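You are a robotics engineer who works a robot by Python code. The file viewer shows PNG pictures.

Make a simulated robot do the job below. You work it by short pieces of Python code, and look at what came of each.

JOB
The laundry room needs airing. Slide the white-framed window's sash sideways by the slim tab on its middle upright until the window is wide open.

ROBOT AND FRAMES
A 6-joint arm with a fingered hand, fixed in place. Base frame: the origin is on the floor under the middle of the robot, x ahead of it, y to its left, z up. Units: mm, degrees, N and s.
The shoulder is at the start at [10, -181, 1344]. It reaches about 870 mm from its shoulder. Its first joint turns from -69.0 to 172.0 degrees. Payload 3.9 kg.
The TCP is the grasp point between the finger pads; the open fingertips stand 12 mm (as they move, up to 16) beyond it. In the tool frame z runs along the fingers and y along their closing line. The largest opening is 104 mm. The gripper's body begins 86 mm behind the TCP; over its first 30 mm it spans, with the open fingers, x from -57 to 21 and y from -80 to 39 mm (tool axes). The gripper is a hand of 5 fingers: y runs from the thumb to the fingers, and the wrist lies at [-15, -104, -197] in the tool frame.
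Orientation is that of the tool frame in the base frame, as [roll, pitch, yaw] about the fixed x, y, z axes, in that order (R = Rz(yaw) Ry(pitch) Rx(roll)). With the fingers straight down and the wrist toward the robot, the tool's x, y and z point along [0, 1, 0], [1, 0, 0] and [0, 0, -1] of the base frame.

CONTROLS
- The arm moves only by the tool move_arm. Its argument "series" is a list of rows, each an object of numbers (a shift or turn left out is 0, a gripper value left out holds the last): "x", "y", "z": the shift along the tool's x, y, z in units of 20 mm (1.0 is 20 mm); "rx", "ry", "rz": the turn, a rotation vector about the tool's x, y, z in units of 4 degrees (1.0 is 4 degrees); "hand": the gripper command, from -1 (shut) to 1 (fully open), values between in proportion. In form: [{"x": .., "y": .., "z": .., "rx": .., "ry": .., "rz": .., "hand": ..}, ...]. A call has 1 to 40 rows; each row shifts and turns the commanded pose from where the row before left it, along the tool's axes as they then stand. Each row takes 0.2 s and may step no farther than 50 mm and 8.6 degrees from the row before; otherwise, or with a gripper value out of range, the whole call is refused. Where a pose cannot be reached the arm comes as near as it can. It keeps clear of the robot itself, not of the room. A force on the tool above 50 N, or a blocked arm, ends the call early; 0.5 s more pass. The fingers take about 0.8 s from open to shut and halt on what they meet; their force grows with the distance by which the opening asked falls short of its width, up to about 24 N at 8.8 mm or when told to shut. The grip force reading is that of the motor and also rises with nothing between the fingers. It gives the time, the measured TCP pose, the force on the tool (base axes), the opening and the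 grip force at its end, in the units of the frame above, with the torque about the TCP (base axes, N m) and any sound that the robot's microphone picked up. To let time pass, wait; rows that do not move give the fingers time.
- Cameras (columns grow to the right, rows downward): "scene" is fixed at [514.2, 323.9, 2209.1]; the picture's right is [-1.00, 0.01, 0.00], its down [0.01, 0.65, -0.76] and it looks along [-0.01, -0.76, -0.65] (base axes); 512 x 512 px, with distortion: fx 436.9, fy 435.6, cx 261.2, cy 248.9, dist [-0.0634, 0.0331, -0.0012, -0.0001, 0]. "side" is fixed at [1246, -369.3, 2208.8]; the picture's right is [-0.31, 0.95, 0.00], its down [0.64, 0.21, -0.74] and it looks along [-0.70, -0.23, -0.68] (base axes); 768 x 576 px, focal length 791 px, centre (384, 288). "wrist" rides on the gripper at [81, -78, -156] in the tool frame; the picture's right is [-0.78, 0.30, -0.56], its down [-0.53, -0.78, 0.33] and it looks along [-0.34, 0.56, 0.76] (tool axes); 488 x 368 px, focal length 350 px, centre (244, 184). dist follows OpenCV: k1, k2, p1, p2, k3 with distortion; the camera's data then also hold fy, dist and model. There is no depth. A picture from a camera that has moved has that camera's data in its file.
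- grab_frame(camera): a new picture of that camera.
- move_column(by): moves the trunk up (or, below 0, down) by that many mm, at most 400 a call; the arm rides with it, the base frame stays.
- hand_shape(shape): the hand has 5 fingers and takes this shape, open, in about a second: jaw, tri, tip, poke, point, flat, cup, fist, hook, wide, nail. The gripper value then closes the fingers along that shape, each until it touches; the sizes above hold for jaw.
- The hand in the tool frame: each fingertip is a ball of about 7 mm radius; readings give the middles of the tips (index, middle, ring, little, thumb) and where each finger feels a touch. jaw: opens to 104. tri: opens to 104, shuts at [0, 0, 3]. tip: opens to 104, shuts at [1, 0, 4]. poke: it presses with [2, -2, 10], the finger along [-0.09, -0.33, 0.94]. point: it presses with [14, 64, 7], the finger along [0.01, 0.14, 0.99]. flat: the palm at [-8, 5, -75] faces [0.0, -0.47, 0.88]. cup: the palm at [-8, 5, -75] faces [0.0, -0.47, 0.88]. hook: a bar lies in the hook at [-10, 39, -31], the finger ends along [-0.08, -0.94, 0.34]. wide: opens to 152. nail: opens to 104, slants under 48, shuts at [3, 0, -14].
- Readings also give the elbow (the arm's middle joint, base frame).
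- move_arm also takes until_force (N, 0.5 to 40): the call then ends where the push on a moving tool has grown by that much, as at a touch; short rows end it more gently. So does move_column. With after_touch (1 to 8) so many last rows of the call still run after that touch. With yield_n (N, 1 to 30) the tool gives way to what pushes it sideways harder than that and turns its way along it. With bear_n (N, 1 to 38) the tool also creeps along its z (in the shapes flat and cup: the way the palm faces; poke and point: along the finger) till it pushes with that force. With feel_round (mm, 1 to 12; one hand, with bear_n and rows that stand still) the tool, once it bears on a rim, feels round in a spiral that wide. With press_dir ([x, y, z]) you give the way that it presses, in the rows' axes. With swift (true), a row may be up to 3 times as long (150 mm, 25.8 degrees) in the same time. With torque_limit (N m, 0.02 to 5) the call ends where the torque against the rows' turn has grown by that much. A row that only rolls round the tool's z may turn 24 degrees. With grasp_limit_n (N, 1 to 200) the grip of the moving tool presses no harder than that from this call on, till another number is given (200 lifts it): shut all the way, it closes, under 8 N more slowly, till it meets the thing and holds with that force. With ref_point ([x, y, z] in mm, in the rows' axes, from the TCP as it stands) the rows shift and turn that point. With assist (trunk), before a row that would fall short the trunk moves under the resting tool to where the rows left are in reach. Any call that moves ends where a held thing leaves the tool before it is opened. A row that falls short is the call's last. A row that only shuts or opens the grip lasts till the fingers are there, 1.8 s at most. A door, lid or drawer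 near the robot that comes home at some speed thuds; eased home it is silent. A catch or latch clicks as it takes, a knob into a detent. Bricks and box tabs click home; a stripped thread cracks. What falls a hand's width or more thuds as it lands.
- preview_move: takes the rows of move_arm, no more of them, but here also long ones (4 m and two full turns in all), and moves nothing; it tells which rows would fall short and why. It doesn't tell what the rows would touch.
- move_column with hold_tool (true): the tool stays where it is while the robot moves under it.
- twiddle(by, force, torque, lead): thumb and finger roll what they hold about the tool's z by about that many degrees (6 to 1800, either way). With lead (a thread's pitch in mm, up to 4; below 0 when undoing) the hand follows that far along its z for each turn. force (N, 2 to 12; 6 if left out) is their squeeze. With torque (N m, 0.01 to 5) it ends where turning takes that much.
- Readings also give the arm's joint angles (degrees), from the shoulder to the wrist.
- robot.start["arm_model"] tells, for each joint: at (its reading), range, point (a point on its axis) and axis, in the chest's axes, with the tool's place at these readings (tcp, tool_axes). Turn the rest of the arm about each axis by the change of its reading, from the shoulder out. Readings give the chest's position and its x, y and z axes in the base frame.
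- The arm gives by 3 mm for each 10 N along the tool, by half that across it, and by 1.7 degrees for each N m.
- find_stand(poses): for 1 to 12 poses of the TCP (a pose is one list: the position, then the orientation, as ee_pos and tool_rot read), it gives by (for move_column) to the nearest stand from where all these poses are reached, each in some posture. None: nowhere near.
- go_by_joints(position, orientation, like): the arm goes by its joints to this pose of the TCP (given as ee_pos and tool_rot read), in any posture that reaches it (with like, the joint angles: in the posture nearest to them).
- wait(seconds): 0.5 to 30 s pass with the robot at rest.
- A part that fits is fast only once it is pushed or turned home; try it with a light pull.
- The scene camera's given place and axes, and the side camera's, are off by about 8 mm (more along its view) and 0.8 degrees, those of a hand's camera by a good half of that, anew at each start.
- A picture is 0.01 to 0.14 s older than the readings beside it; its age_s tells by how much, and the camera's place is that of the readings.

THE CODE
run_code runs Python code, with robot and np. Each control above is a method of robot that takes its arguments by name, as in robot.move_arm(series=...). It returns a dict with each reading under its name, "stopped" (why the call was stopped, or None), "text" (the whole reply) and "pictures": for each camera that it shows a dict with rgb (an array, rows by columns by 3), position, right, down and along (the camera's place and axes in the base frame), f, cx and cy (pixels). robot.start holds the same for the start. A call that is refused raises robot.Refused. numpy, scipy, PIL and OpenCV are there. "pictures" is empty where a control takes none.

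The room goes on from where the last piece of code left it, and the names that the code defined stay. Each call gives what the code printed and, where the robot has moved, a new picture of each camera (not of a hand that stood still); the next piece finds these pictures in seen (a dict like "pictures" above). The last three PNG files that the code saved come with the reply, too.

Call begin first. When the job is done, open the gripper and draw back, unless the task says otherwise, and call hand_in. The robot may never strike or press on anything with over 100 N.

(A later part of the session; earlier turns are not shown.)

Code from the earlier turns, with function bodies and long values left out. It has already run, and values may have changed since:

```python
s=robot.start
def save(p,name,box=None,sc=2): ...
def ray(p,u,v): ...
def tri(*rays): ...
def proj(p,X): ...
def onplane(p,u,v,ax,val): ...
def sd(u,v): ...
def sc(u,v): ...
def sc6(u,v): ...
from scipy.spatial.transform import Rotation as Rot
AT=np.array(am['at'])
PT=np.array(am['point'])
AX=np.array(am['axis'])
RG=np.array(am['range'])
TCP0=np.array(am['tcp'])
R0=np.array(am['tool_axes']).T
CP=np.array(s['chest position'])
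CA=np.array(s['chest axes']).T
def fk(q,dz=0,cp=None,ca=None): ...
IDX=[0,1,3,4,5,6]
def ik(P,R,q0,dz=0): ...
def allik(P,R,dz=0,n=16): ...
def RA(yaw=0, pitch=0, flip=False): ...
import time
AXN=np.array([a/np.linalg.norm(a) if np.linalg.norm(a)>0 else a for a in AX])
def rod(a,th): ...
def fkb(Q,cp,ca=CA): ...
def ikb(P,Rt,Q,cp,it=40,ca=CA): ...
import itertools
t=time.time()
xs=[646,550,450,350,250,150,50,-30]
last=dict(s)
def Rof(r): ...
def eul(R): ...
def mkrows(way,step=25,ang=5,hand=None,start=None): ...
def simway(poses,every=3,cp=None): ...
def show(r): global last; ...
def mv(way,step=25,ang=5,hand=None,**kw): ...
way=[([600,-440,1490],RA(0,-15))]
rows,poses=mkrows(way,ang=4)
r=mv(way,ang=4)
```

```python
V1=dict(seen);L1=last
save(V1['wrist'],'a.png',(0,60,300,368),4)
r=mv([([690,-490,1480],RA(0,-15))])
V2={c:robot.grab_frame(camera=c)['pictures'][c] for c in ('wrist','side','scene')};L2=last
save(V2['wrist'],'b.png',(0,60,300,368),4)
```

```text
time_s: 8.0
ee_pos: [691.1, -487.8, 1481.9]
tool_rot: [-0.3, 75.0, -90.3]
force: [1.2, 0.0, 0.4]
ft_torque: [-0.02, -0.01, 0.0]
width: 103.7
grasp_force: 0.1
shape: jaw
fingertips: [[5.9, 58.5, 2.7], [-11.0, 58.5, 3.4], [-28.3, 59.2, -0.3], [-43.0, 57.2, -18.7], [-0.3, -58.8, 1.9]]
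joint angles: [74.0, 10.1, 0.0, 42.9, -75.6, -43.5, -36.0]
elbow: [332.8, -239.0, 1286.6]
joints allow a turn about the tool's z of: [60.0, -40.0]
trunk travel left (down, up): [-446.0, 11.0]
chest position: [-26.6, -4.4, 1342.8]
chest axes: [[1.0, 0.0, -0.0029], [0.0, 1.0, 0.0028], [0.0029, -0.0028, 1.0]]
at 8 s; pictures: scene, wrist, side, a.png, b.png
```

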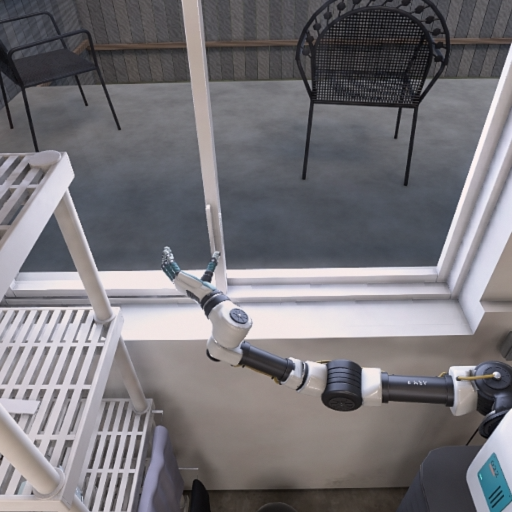

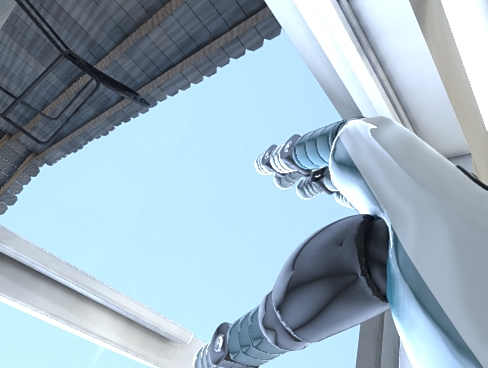

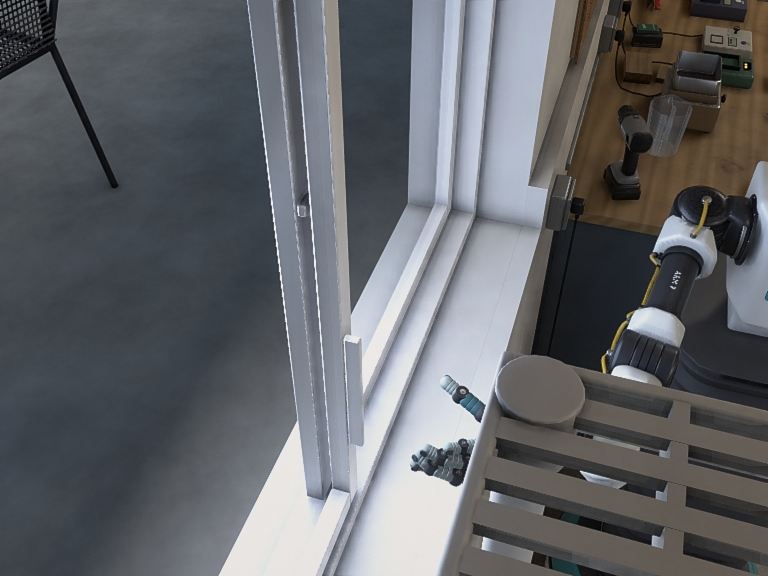

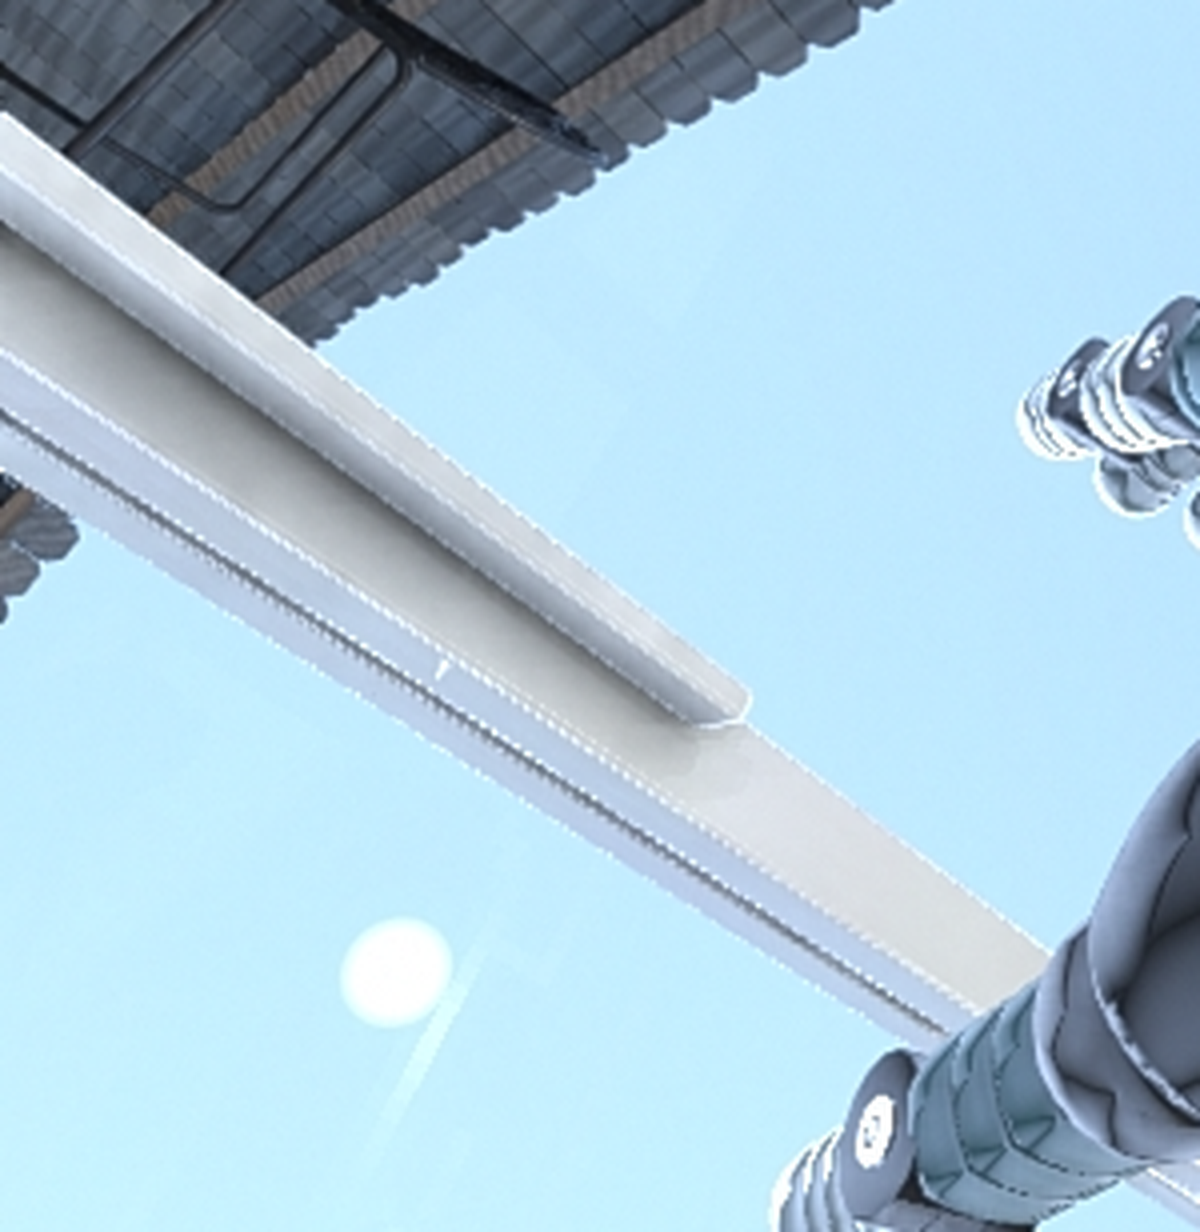

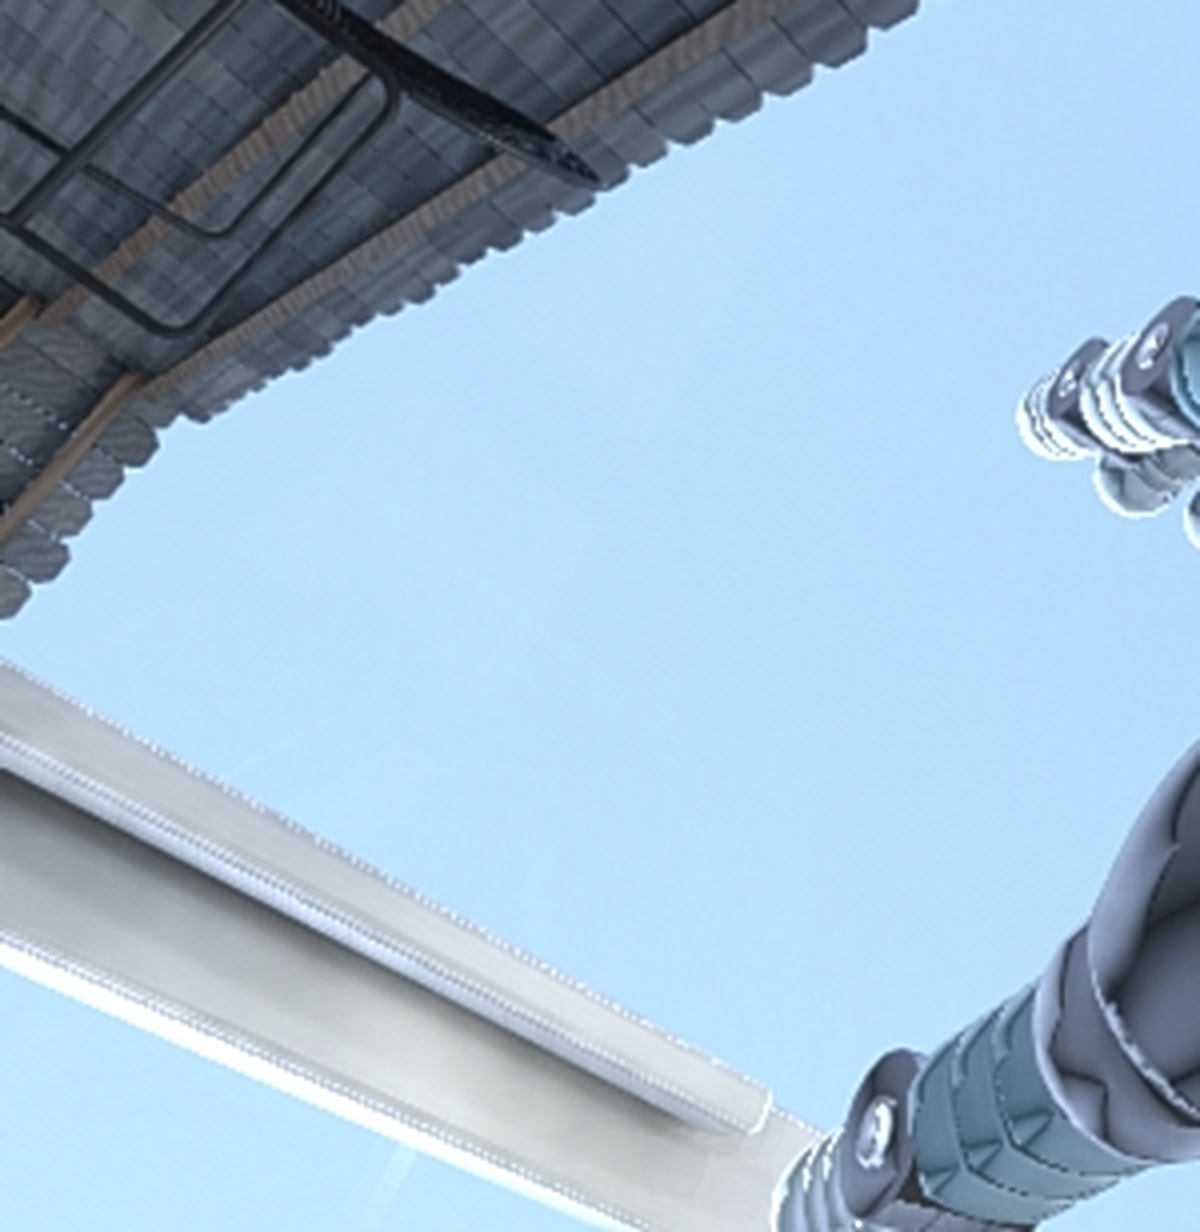

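```python
def w(V,u,v): return ray(V['wrist'],u/4-.5,60+v/4-.5)
print('top front +x',tri(w(V1,755,688),w(V2,772,1092)))
print('top front -x',tri(w(V1,742,718),w(V2,760,1131)))
print('top back -x',tri(w(V1,695,724),w(V2,738,1136)))
def edge(V,a,b):
    o,d1=w(V,*a);_,d2=w(V,*b);n=np.cross(d1,d2);return n/np.linalg.norm(n),o
def line(e1,e2,z=1490):
    A=np.array([e1[0],e2[0],[0,0,1]]);b=np.array([e1[0]@e1[1],e2[0]@e2[1],z]);d=np.cross(e1[0],e2[0]);d/=d[2]
    return np.linalg.solve(A,b),np.round(d*100,1)
print('front +x edge',line(edge(V1,(8,112),(750,685)),edge(V2,(0,657),(770,1090))))
print('front -x edge',line(edge(V1,(0,170),(742,718)),edge(V2,(0,733),(758,1130))))
print('root -x edge',line(edge(V1,(0,220),(692,724)),edge(V2,(0,768),(735,1136))))
print('stile -x edge',line(edge(V1,(0,350),(975,1010)),edge(V2,(0,932),(650,1228))))
def tips(r): return np.array(r['ee_pos'])+np.array(r['fingertips'])@Rof(r).T
T=tips(L2)
for t_ in T: print(t_,proj(V2['side'],t_),proj(V2['scene'],t_),proj(V2['wrist'],t_))
save(V2['side'],'a.png',(330,320,510,500),6)
save(V2['scene'],'b.png',(140,190,260,310),8)
```

```text
top front +x (array([ 660. , -580.6, 1546.2]), [0.1, 0.1])
top front -x (array([ 653.4, -583.7, 1548.9]), [0.4, 0.4])
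top back -x (array([ 649.5, -587.8, 1543.6]), [4.0, 4.0])
front +x edge (array([ 660.4, -582.1, 1490. ]), array([ -0.1,   1.3, 100. ]))
front -x edge (array([ 653.5, -586. , 1490. ]), array([  0.7,   1.4, 100. ]))
root -x edge (array([ 653.4, -604.8, 1490. ]), array([  2.3,  -3.9, 100. ]))
stile -x edge (array([ 633.3, -606.1, 1490. ]), array([  0.2,   1.4, 100. ]))
[ 749.6 -491.9 1476.8] [417.7 464.3] [163.7 258.1] [262.  160.4]
[ 749.6 -488.2 1493.3] [421.4 456.3] [162.5 254.2] [281.1 175.3]
[ 750.3 -480.2 1509.1] [429.  450.1] [160.7 251.6] [304.3 186.8]
[ 748.4 -458.6 1518.5] [449.5 448.5] [159.5 254.5] [340.4 192.3]
[ 632.3 -489.5 1482.8] [447.2 383.7] [210.1 256.7] [203.7 359.6]
at 8 s; pictures: a.png, b.png
```

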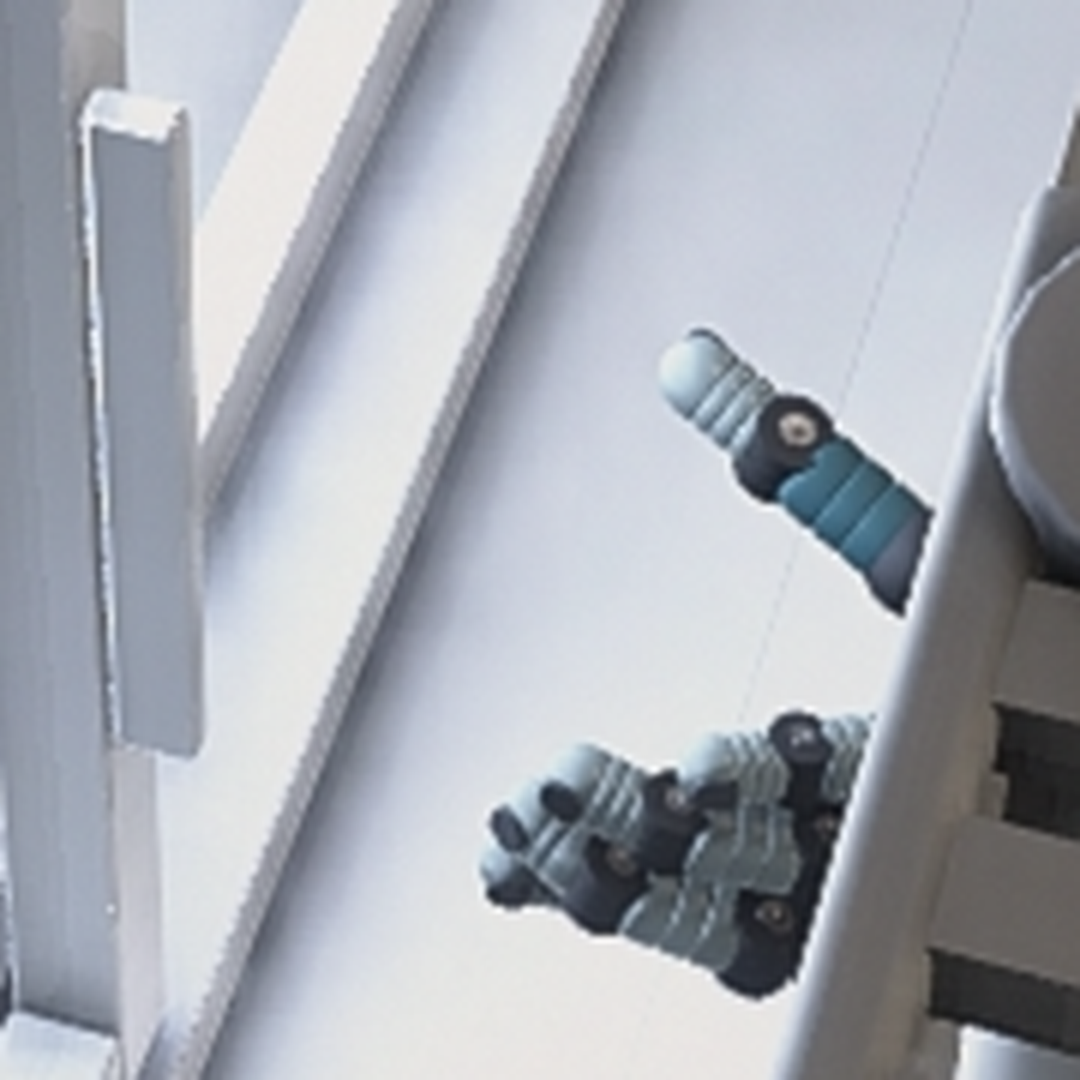

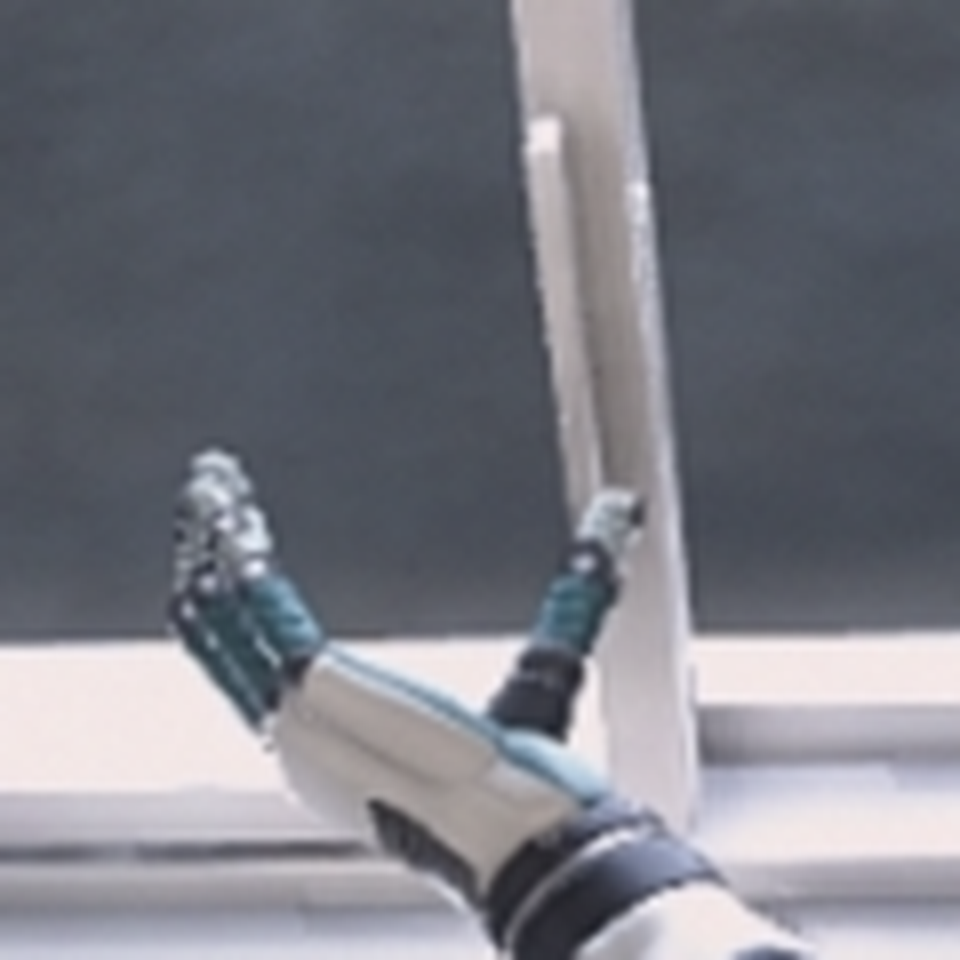

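```python
def brief(r):
    global last
    last=r
    keys=['ee_pos','tool_rot','force','ft_torque','width','grasp_force','joint angles','elbow','chest position']
    print(' | '.join('%s %s'%(k,r.get(k)) for k in keys))
    for k in r:
        if k not in keys+['text','pictures','time_s','shape','fingertips','chest axes','trunk travel left (down, up)','joints allow a turn about the tool\'s z of'] and r[k] is not None: print('   ',k,':',r[k])
    return r
def mv(way,step=25,ang=5,hand=None,**kw):
    rows,_=mkrows(way,step,ang,hand)
    return brief(robot.move_arm(series=rows,**kw))
RG1=RA(-6,-5)
rows,poses=mkrows([([657,-550,1495],RG1),([657,-598,1495],RG1),([400,-598,1495],RG1)])
simway(poses,2)
mv([([657,-550,1495],RG1)],hand=-1)
brief(robot.move_arm(series=[{'hand':-1}]))
print(tips(last))
r=mv([([657,-590,1495],RG1)],step=2,until_force=2.5)
print(r['text']);print(tips(last))
```

```text
0 [ 679.7 -508.5 1486.3] [ 76.3  11.4   0.   40.9 -72.6 -45.8 -36.4] err 0.0 elb [ 333.4 -249.  1295. ] wr [ 582.2 -308.8 1461. ]
2 [ 657. -550. 1495.] [ 81.   14.1   0.   37.6 -66.9 -50.2 -37.7] err 0.0 elb [ 332.9 -264.1 1322.4] wr [ 573.8 -342.4 1492.8]
4 [ 657. -598. 1495.] [ 85.1  18.5   0.   28.3 -68.6 -44.2 -33.1] err 0.0 elb [ 326.5 -288.4 1345.8] wr [ 573.8 -390.4 1492.8]
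6 [ 610.3 -598.  1495. ] [ 74.6  20.2   0.   52.3 -54.  -51.9 -49.1] err 0.0 elb [ 318.5 -297.7 1289.1] wr [ 527.1 -390.4 1492.8]
8 [ 563.5 -598.  1495. ] [ 67.6  23.    0.   68.9 -45.4 -59.1 -57.8] err 0.0 elb [ 304.1 -312.7 1254.4] wr [ 480.3 -390.4 1492.8]
10 [ 516.8 -598.  1495. ] [ 61.9  26.9   0.   82.4 -38.7 -66.2 -62.9] err 0.0 elb [ 285.5 -332.9 1230.1] wr [ 433.6 -390.4 1492.8]
12 [ 470.1 -598.  1495. ] [ 56.6  32.2   0.   94.2 -32.5 -73.4 -65.3] err 0.0 elb [ 261.3 -359.5 1213.7] wr [ 386.9 -390.4 1492.8]
14 [ 423.4 -598.  1495. ] [ 51.   39.8   0.  104.9 -25.7 -81.  -64.2] err 0.0 elb [ 227.1 -395.4 1206.1] wr [ 340.1 -390.4 1492.8]
15 [ 400. -598. 1495.] [ 47.4  45.4   0.  110.1 -21.5 -84.9 -61.6] err 0.0 elb [ 202.4 -418.8 1207.6] wr [ 316.8 -390.4 1492.8]
ee_pos [658.7, -550.2, 1492.6] | tool_rot [2.3, 84.9, -93.7] | force [0.7, 0.2, 0.0] | ft_torque [0.0, -0.02, -0.01] | width 68.6 | grasp_force 0.0 | joint angles [80.6, 14.1, 0.0, 38.5, -66.8, -50.4, -38.1] | elbow [331.7, -263.7, 1321.3] | chest position [-26.8, -4.4, 1342.8]
ee_pos [656.9, -551.3, 1493.1] | tool_rot [2.3, 84.9, -93.6] | force [-0.6, -0.4, -0.3] | ft_torque [0.02, 0.05, 0.0] | width 47.5 | grasp_force 0.0 | joint angles [80.6, 14.1, 0.0, 38.6, -66.7, -50.3, -38.1] | elbow [331.7, -263.7, 1321.3] | chest position [-26.9, -4.5, 1342.8]
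    mean force : [-0.31, 0.16, 0.12]
[[ 685.1 -558.9 1487.7]
 [ 687.3 -557.4 1504.6]
 [ 687.3 -552.  1520.4]
 [ 694.2 -539.5 1535.7]
 [ 625.4 -550.4 1493.4]]
ee_pos [656.6, -575.7, 1495.2] | tool_rot [3.4, 84.9, -92.5] | force [-0.2, 1.6, 0.7] | ft_torque [0.01, -0.03, 0.04] | width 0.0 | grasp_force 24.0 | joint angles [82.2, 16.4, 0.0, 35.0, -66.5, -47.7, -36.7] | elbow [327.0, -276.5, 1327.5] | chest position [-27.0, -3.9, 1342.8]
    stopped : stopped in row 15: the force on the tool changed by as much as was asked; the commanded pose now lies on the row's line, as far along as the tool got
    stopped in row 15 : the force on the tool changed by as much as was asked; the commanded pose now lies on the row's line, as far along as the tool got
time_s: 13.6
ee_pos: [656.6, -575.7, 1495.2]
tool_rot: [3.4, 84.9, -92.5]
force: [-0.2, 1.6, 0.7]
ft_torque: [0.01, -0.03, 0.04]
width: 0.0
grasp_force: 24.0
shape: jaw
fingertips: [[6.8, 3.3, 4.3], [-10.6, 0.9, 2.6], [-26.4, 4.0, 0.1], [-41.9, 6.0, -11.5], [-0.3, 0.0, 0.9]]
joint angles: [82.2, 16.4, 0.0, 35.0, -66.5, -47.7, -36.7]
elbow: [327.0, -276.5, 1327.5]
joints allow a turn about the tool's z of: [60.0, -20.0]
trunk travel left (down, up): [-446.0, 11.0]
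chest position: [-27.0, -3.9, 1342.8]
chest axes: [[1.0, 0.0001, -0.0027], [0.0, 1.0, 0.0024], [0.0027, -0.0024, 1.0]]
stopped in row 15: the force on the tool changed by as much as was asked; the commanded pose now lies on the row's line, as far along as the tool got
[[ 659.4 -580.9 1488.8]
 [ 657.3 -577.4 1506. ]
 [ 660.7 -573.9 1521.5]
 [ 663.9 -561.2 1535.9]
 [ 656.5 -576.6 1495.6]]
at 14 s; pictures: scene, wrist, side
```

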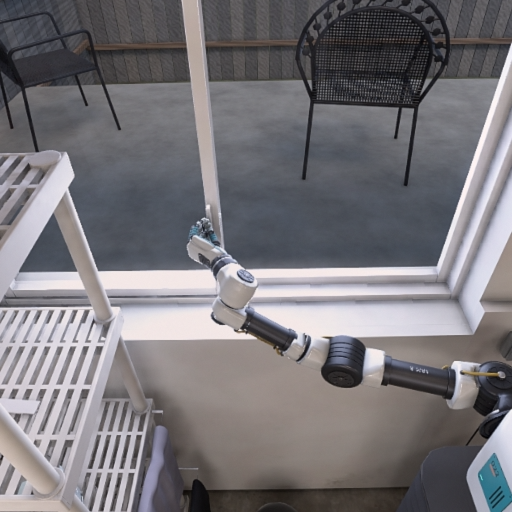

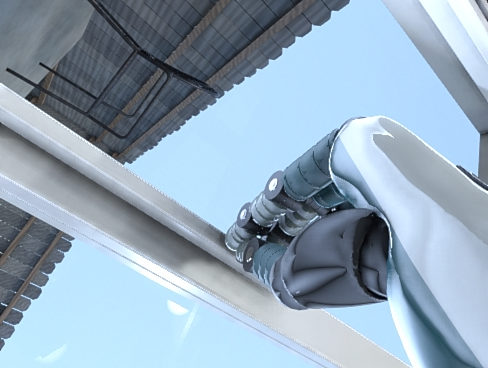

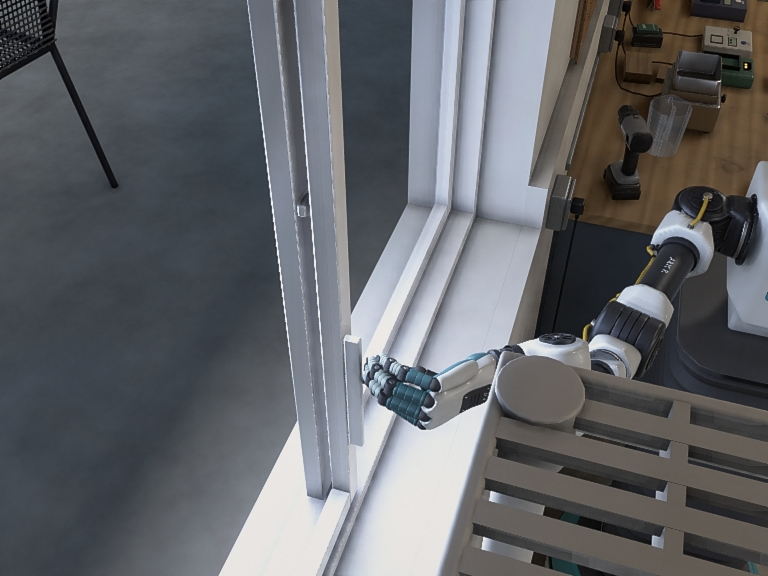

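```python
mv([([657,-565,1495],RG1)],step=5)
brief(robot.move_arm(series=[{'hand':-0.5}]))
brief(robot.wait(seconds=1.0))
print(last['fingertips']);print(tips(last))
r=mv([([657,-597,1495],RG1)],step=2,until_force=3)
print(r['fingertips']);print(tips(last))
def snap(boxes=None):
    V={c:robot.grab_frame(camera=c)['pictures'][c] for c in ('wrist','side','scene')}
    P=np.array(last['ee_pos'])
    u,v=proj(V['side'],P);save(V['side'],'a.png',(int(u-70),int(v-70),int(u+70),int(v+70)),6)
    u,v=proj(V['scene'],P);save(V['scene'],'b.png',(int(u-45),int(v-45),int(u+55),int(v+55)),8)
    save(V['wrist'],'c.png',(140,140,360,340),4)
    return V
V=snap()
```

```text
ee_pos [656.4, -564.9, 1494.7] | tool_rot [-4.2, 84.8, -100.3] | force [-0.4, 0.3, -0.7] | ft_torque [-0.05, 0.04, -0.02] | width 0.0 | grasp_force 23.8 | joint angles [81.7, 15.3, 0.0, 36.6, -66.1, -49.2, -38.3] | elbow [330.0, -269.8, 1330.3] | chest position [-27.0, -4.5, 1342.8]
ee_pos [656.5, -564.7, 1494.4] | tool_rot [-4.2, 84.8, -100.3] | force [-0.4, -1.1, 0.5] | ft_torque [0.03, 0.01, 0.04] | width 27.5 | grasp_force 0.0 | joint angles [81.6, 15.3, 0.0, 36.6, -66.2, -49.2, -38.2] | elbow [332.8, -269.4, 1326.3] | chest position [-26.9, -4.6, 1342.8]
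    mean force : [0.1, 0.08, -0.16]
ee_pos [656.5, -564.8, 1494.4] | tool_rot [-4.2, 84.8, -100.3] | force [-0.4, -0.3, -0.5] | ft_torque [0.0, 0.03, -0.03] | width 27.6 | grasp_force 0.0 | joint angles [81.6, 15.3, 0.0, 36.6, -66.2, -49.2, -38.2] | elbow [332.8, -269.4, 1326.3] | chest position [-26.9, -4.6, 1342.8]
    mean force : [0.04, 0.09, 0.32]
[[6.3, 20.9, 4.4], [-10.9, 19.5, 4.1], [-26.6, 21.0, 0.3], [-43.2, 21.7, -11.5], [-0.3, -21.2, 2.4]]
[[ 676.7 -571.9 1488.4]
 [ 675.6 -570.  1505.5]
 [ 677.8 -565.  1520.8]
 [ 680.  -551.9 1536.2]
 [ 635.2 -564.9 1495.1]]
ee_pos [655.7, -597.0, 1496.1] | tool_rot [0.0, 85.0, -96.1] | force [-0.9, -0.2, 0.9] | ft_torque [0.02, 0.0, 0.0] | width 27.6 | grasp_force 0.0 | joint angles [84.3, 18.2, 0.0, 30.7, -67.2, -45.1, -35.1] | elbow [326.4, -284.8, 1344.1] | chest position [-27.0, -4.8, 1342.8]
[[6.3, 20.9, 4.4], [-10.9, 19.5, 4.1], [-26.6, 21.0, 0.3], [-43.2, 21.7, -11.5], [-0.3, -21.2, 2.4]]
[[ 676.  -604.1 1490.2]
 [ 674.8 -602.2 1507.3]
 [ 676.8 -597.2 1522.6]
 [ 678.9 -584.2 1538.1]
 [ 634.4 -597.1 1496.6]]
at 21 s; pictures: scene, wrist, side, a.png, b.png, c.png
```

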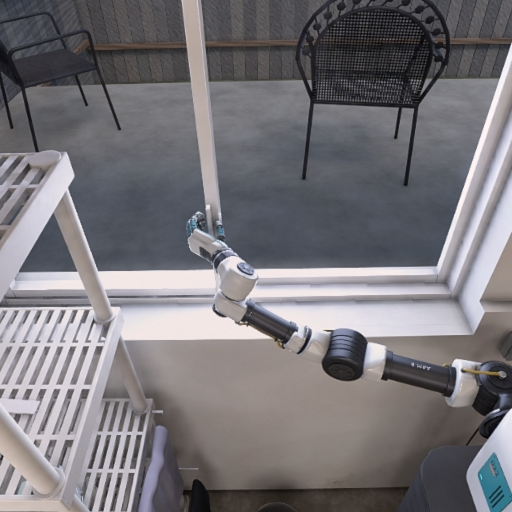

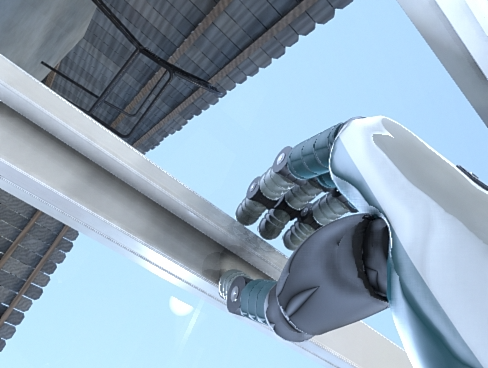

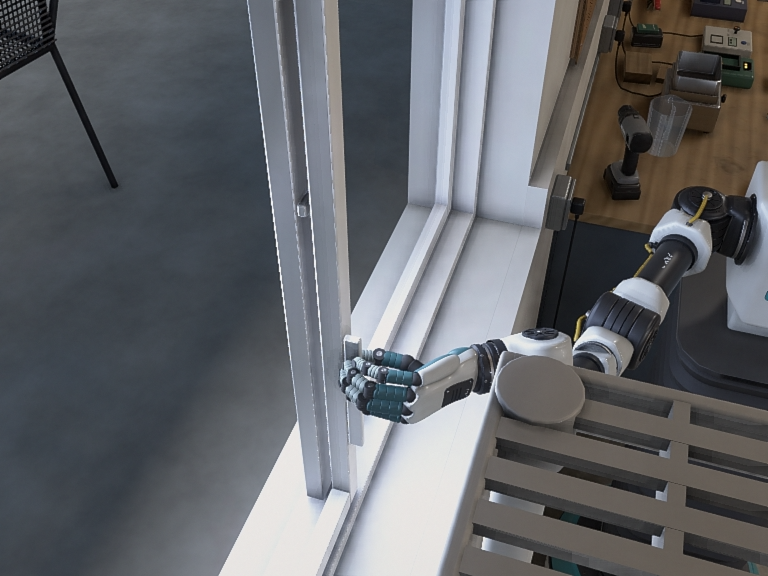

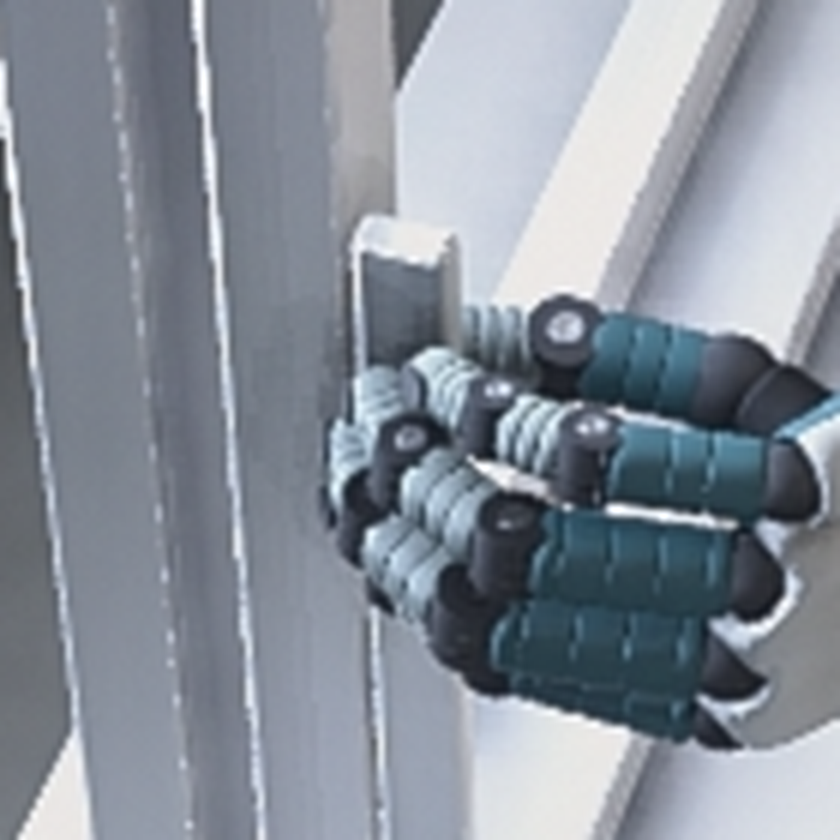

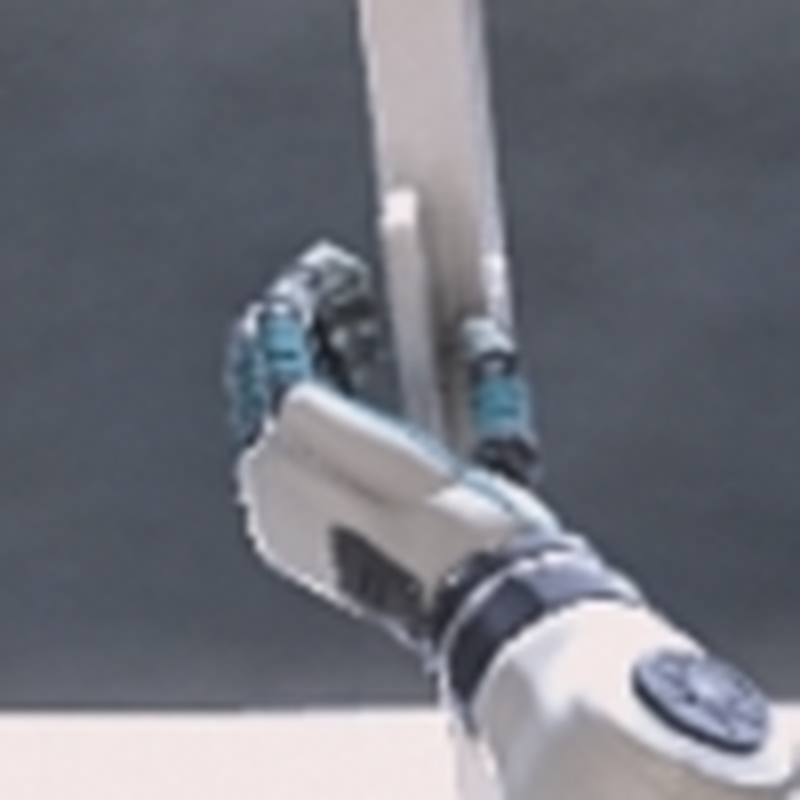

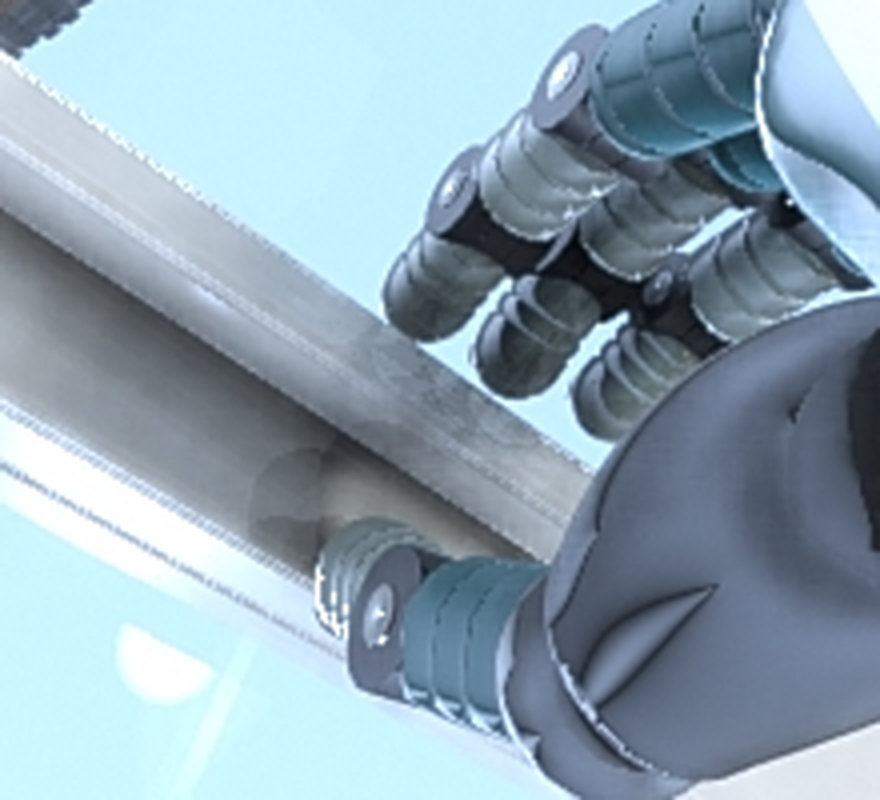

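```python
r=mv([([659,-607,1495],RG1)],step=1,until_force=3)
print(r['text']);print(tips(last))
```

```text
ee_pos [657.9, -599.4, 1495.8] | tool_rot [1.8, 84.9, -94.5] | force [-1.7, 3.2, -0.5] | ft_torque [0.03, -0.02, -0.1] | width 26.1 | grasp_force 0.1 | joint angles [85.4, 18.5, 0.0, 28.2, -68.7, -44.3, -33.2] | elbow [327.0, -284.7, 1348.6] | chest position [-26.9, -3.3, 1342.8]
    stopped : stopped in row 6: the force on the tool changed by as much as was asked; the commanded pose now lies on the row's line, as far along as the tool got
    touch : [None, None, None, None, [-1.7, -23.7, 11.6]]
    stopped in row 6 : the force on the tool changed by as much as was asked; the commanded pose now lies on the row's line, as far along as the tool got
time_s: 22.4
ee_pos: [657.9, -599.4, 1495.8]
tool_rot: [1.8, 84.9, -94.5]
force: [-1.7, 3.2, -0.5]
ft_torque: [0.03, -0.02, -0.1]
width: 26.1
grasp_force: 0.1
shape: jaw
fingertips: [[6.3, 20.9, 4.4], [-10.9, 19.5, 4.1], [-26.6, 21.0, 0.3], [-43.2, 21.7, -11.5], [0.4, -21.9, 3.3]]
touch: [-, -, -, -, [-1.7, -23.7, 11.6]]
joint angles: [85.4, 18.5, 0.0, 28.2, -68.7, -44.3, -33.2]
elbow: [327.0, -284.7, 1348.6]
joints allow a turn about the tool's z of: [50.0, -20.0]
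trunk travel left (down, up): [-446.0, 11.0]
chest position: [-26.9, -3.3, 1342.8]
chest axes: [[1.0, 0.0, -0.0024], [0.0, 1.0, 0.0024], [0.0024, -0.0024, 1.0]]
stopped in row 6: the force on the tool changed by as much as was asked; the commanded pose now lies on the row's line, as far along as the tool got
[[ 678.1 -606.6 1490. ]
 [ 676.9 -604.6 1507.1]
 [ 678.9 -599.6 1522.4]
 [ 681.  -586.6 1537.9]
 [ 635.8 -600.3 1495.6]]
at 22 s; pictures: scene, wrist, side
```

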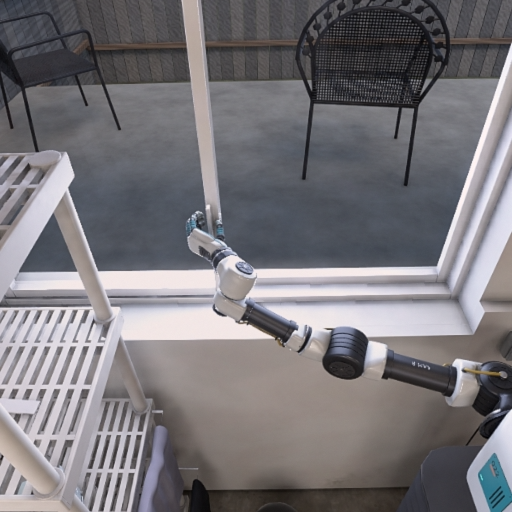

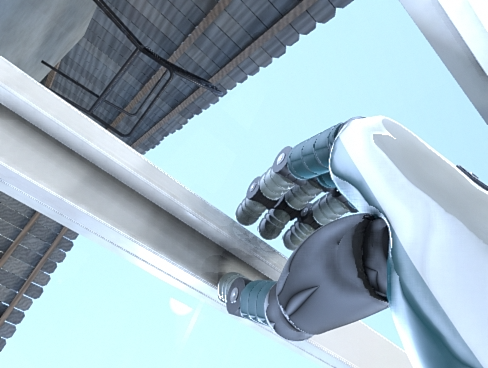

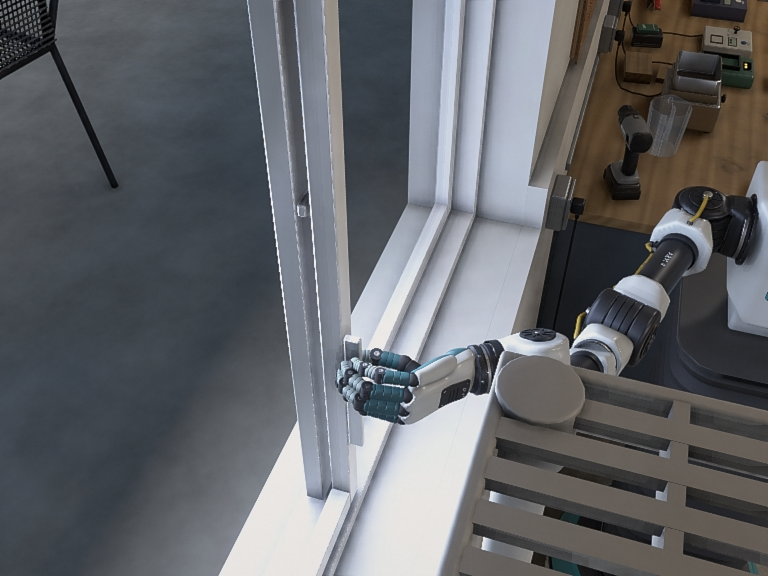

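```python
RG1=RA(-2,-3)
mv([([657,-594,1493],RG1)],step=2,ang=1)
mv([([657,-595,1493],RG1)],step=2,ang=1)
brief(robot.move_arm(series=[{'hand':-1}]))
brief(robot.wait(seconds=1.0))
def touches(r):
    return [None if t is None else (np.array(r['ee_pos'])+Rof(r)@np.array(t)).round(1).tolist() for t in r.get('touch',[])]
print(tips(last));print(touches(last))
V=snap()
```

```text
ee_pos [656.1, -595.3, 1492.5] | tool_rot [-3.7, 87.4, -95.5] | force [-0.2, -0.4, 0.8] | ft_torque [0.02, 0.0, -0.01] | width 27.3 | grasp_force 0.0 | joint angles [82.3, 18.3, 0.0, 37.3, -57.0, -45.5, -43.1] | elbow [325.0, -285.1, 1330.9] | chest position [-27.5, -5.3, 1343.5]
ee_pos [657.3, -594.1, 1493.7] | tool_rot [2.1, 86.9, -90.0] | force [0.2, 0.2, -0.2] | ft_torque [0.0, 0.02, 0.01] | width 27.3 | grasp_force 0.1 | joint angles [82.1, 18.4, 0.0, 37.4, -57.7, -45.1, -42.5] | elbow [324.5, -285.5, 1332.3] | chest position [-27.5, -5.3, 1343.5]
ee_pos [658.2, -594.7, 1494.5] | tool_rot [2.5, 86.8, -89.5] | force [3.1, -1.8, 2.6] | ft_torque [-0.03, 0.06, 0.01] | width 3.5 | grasp_force 24.3 | joint angles [82.1, 18.4, 0.0, 37.3, -57.7, -45.0, -42.6] | elbow [324.5, -285.5, 1332.3] | chest position [-26.3, -3.9, 1342.9]
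    mean force : [0.87, 0.13, 0.14]
    touch : [[8.9, 3.4, 3.8], [-10.9, 3.6, 3.3], [-28.5, 2.4, -0.2], None, [0.5, -7.5, 2.0]]
ee_pos [658.4, -594.6, 1494.7] | tool_rot [4.3, 86.8, -87.7] | force [3.2, -0.7, 1.9] | ft_torque [-0.05, 0.09, 0.04] | width 3.2 | grasp_force 23.9 | joint angles [82.1, 18.4, 0.0, 37.3, -57.8, -44.9, -42.5] | elbow [324.5, -285.5, 1332.3] | chest position [-26.1, -3.8, 1342.9]
    mean force : [2.45, -0.29, 1.75]
    touch : [[9.9, 2.5, 4.3], [-12.7, 3.7, 3.5], [-26.6, 3.5, 0.0], None, [0.8, -6.4, 1.7]]
[[ 664.8 -598.4 1484.7]
 [ 666.5 -598.3 1507.2]
 [ 666.7 -593.2 1521.7]
 [ 663.  -580.5 1537.2]
 [ 647.1 -597.1 1493.7]]
[[660.8, -599.5, 1485.1], [661.9, -597.5, 1507.6], [661.8, -593.2, 1521.3], None, [651.9, -596.1, 1494.0]]
at 27 s; pictures: scene, wrist, side, a.png, b.png, c.png
```

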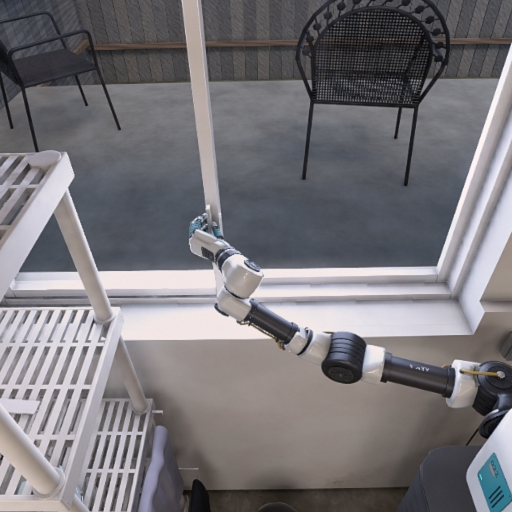

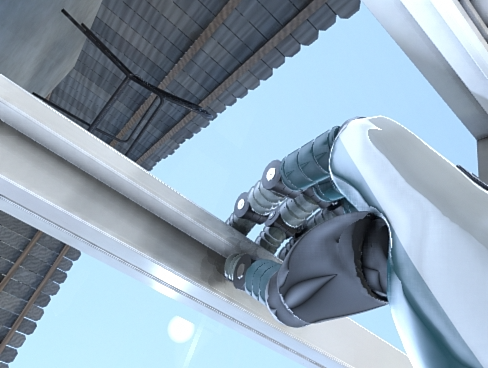

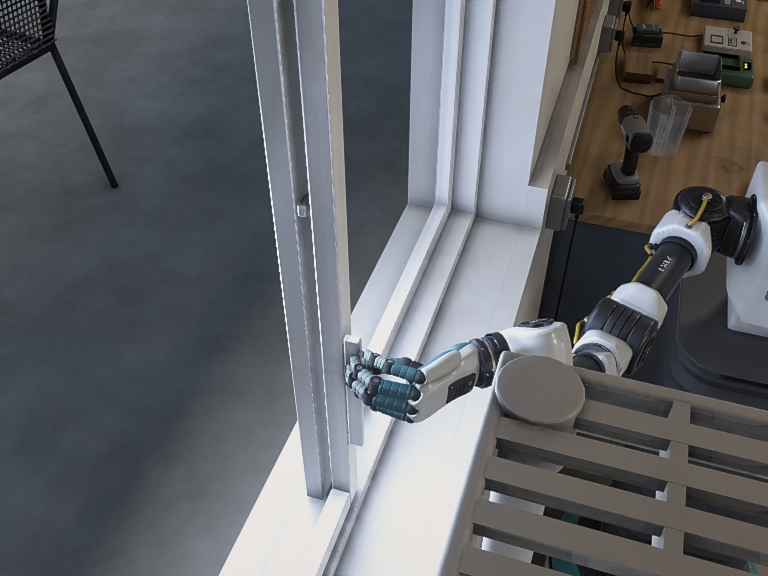

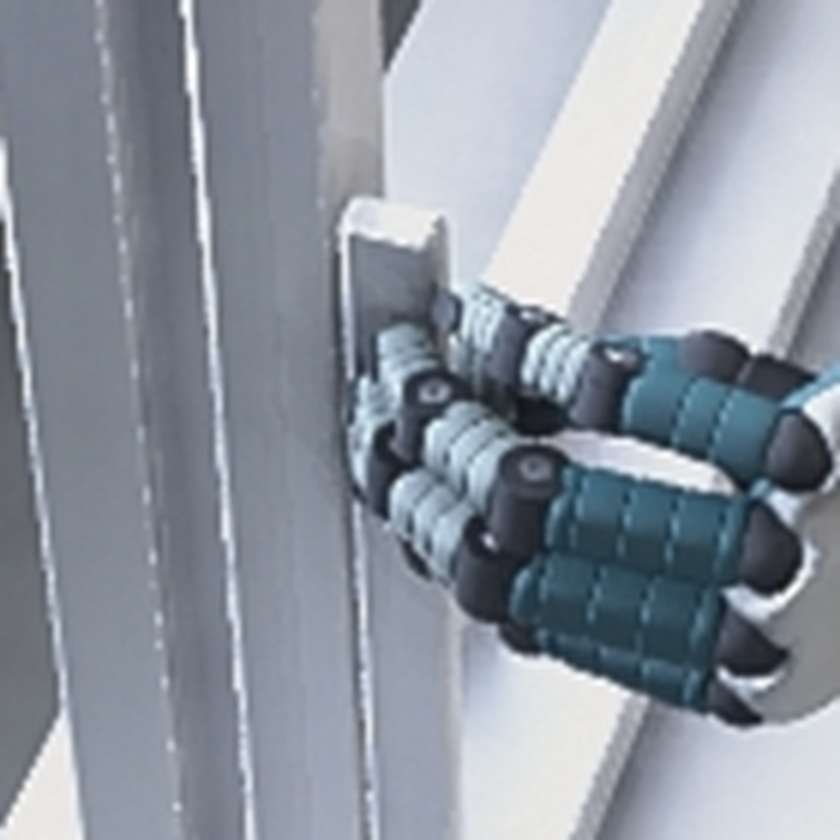

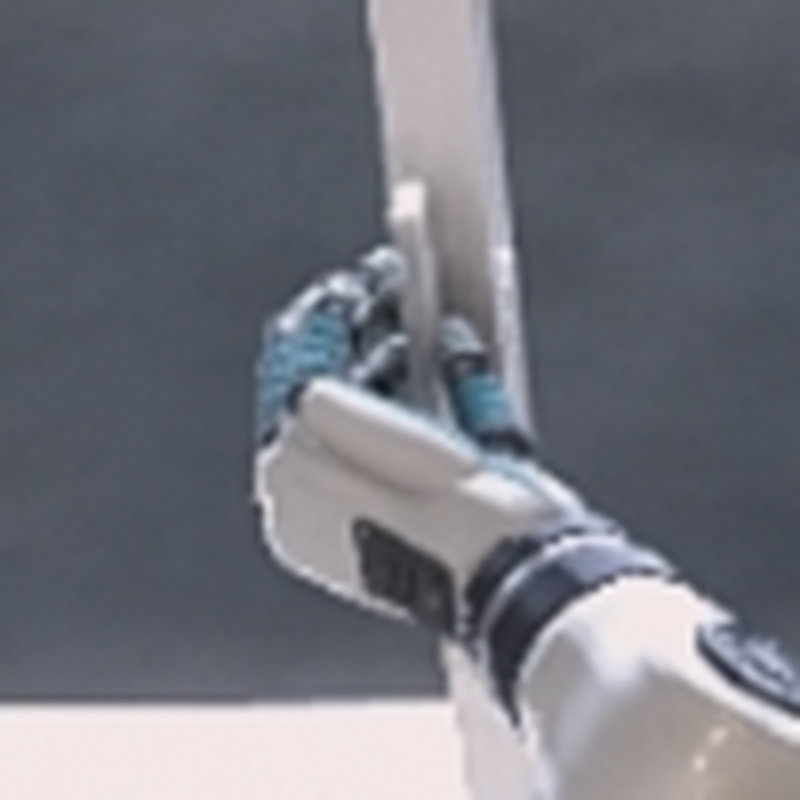

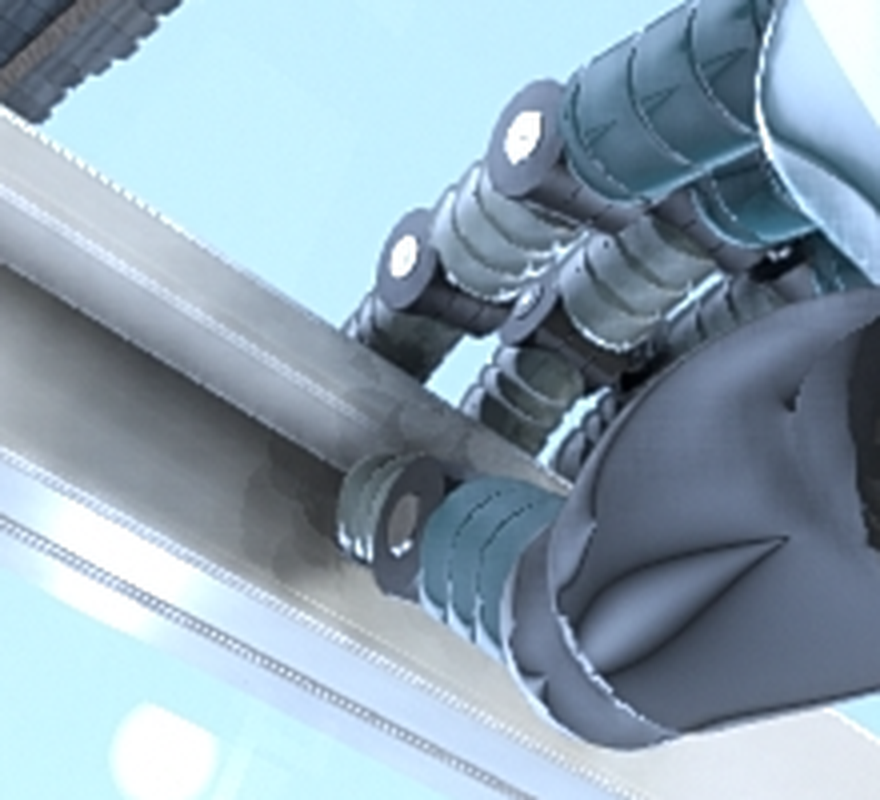

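```python
r=mv([([617,-595,1494],RG1)],step=3,until_force=30)
print(tips(last));print(touches(last))
V=snap()
```

```text
ee_pos [619.4, -593.9, 1491.8] | tool_rot [-2.8, 86.9, -94.3] | force [12.1, -0.1, 3.9] | ft_torque [-0.06, 0.17, 0.08] | width 3.2 | grasp_force 23.5 | joint angles [73.8, 20.3, 0.0, 57.2, -46.0, -52.8, -54.9] | elbow [317.1, -296.1, 1284.0] | chest position [-24.1, -4.5, 1343.1]
    touch : [[6.3, 5.6, 4.1], [-8.2, 5.3, 4.9], [-27.1, 5.7, -0.5], None, [0.4, -4.5, 1.8]]
[[ 628.6 -598.7 1485.9]
 [ 629.5 -598.5 1500.6]
 [ 629.4 -592.7 1518.6]
 [ 624.2 -579.8 1534.3]
 [ 609.6 -595.3 1492.1]]
[[624.9, -598.5, 1485.7], [624.6, -598.5, 1500.2], [625.2, -592.1, 1518.8], None, [614.9, -595.6, 1491.5]]
at 30 s; pictures: scene, wrist, side, a.png, b.png, c.png
```

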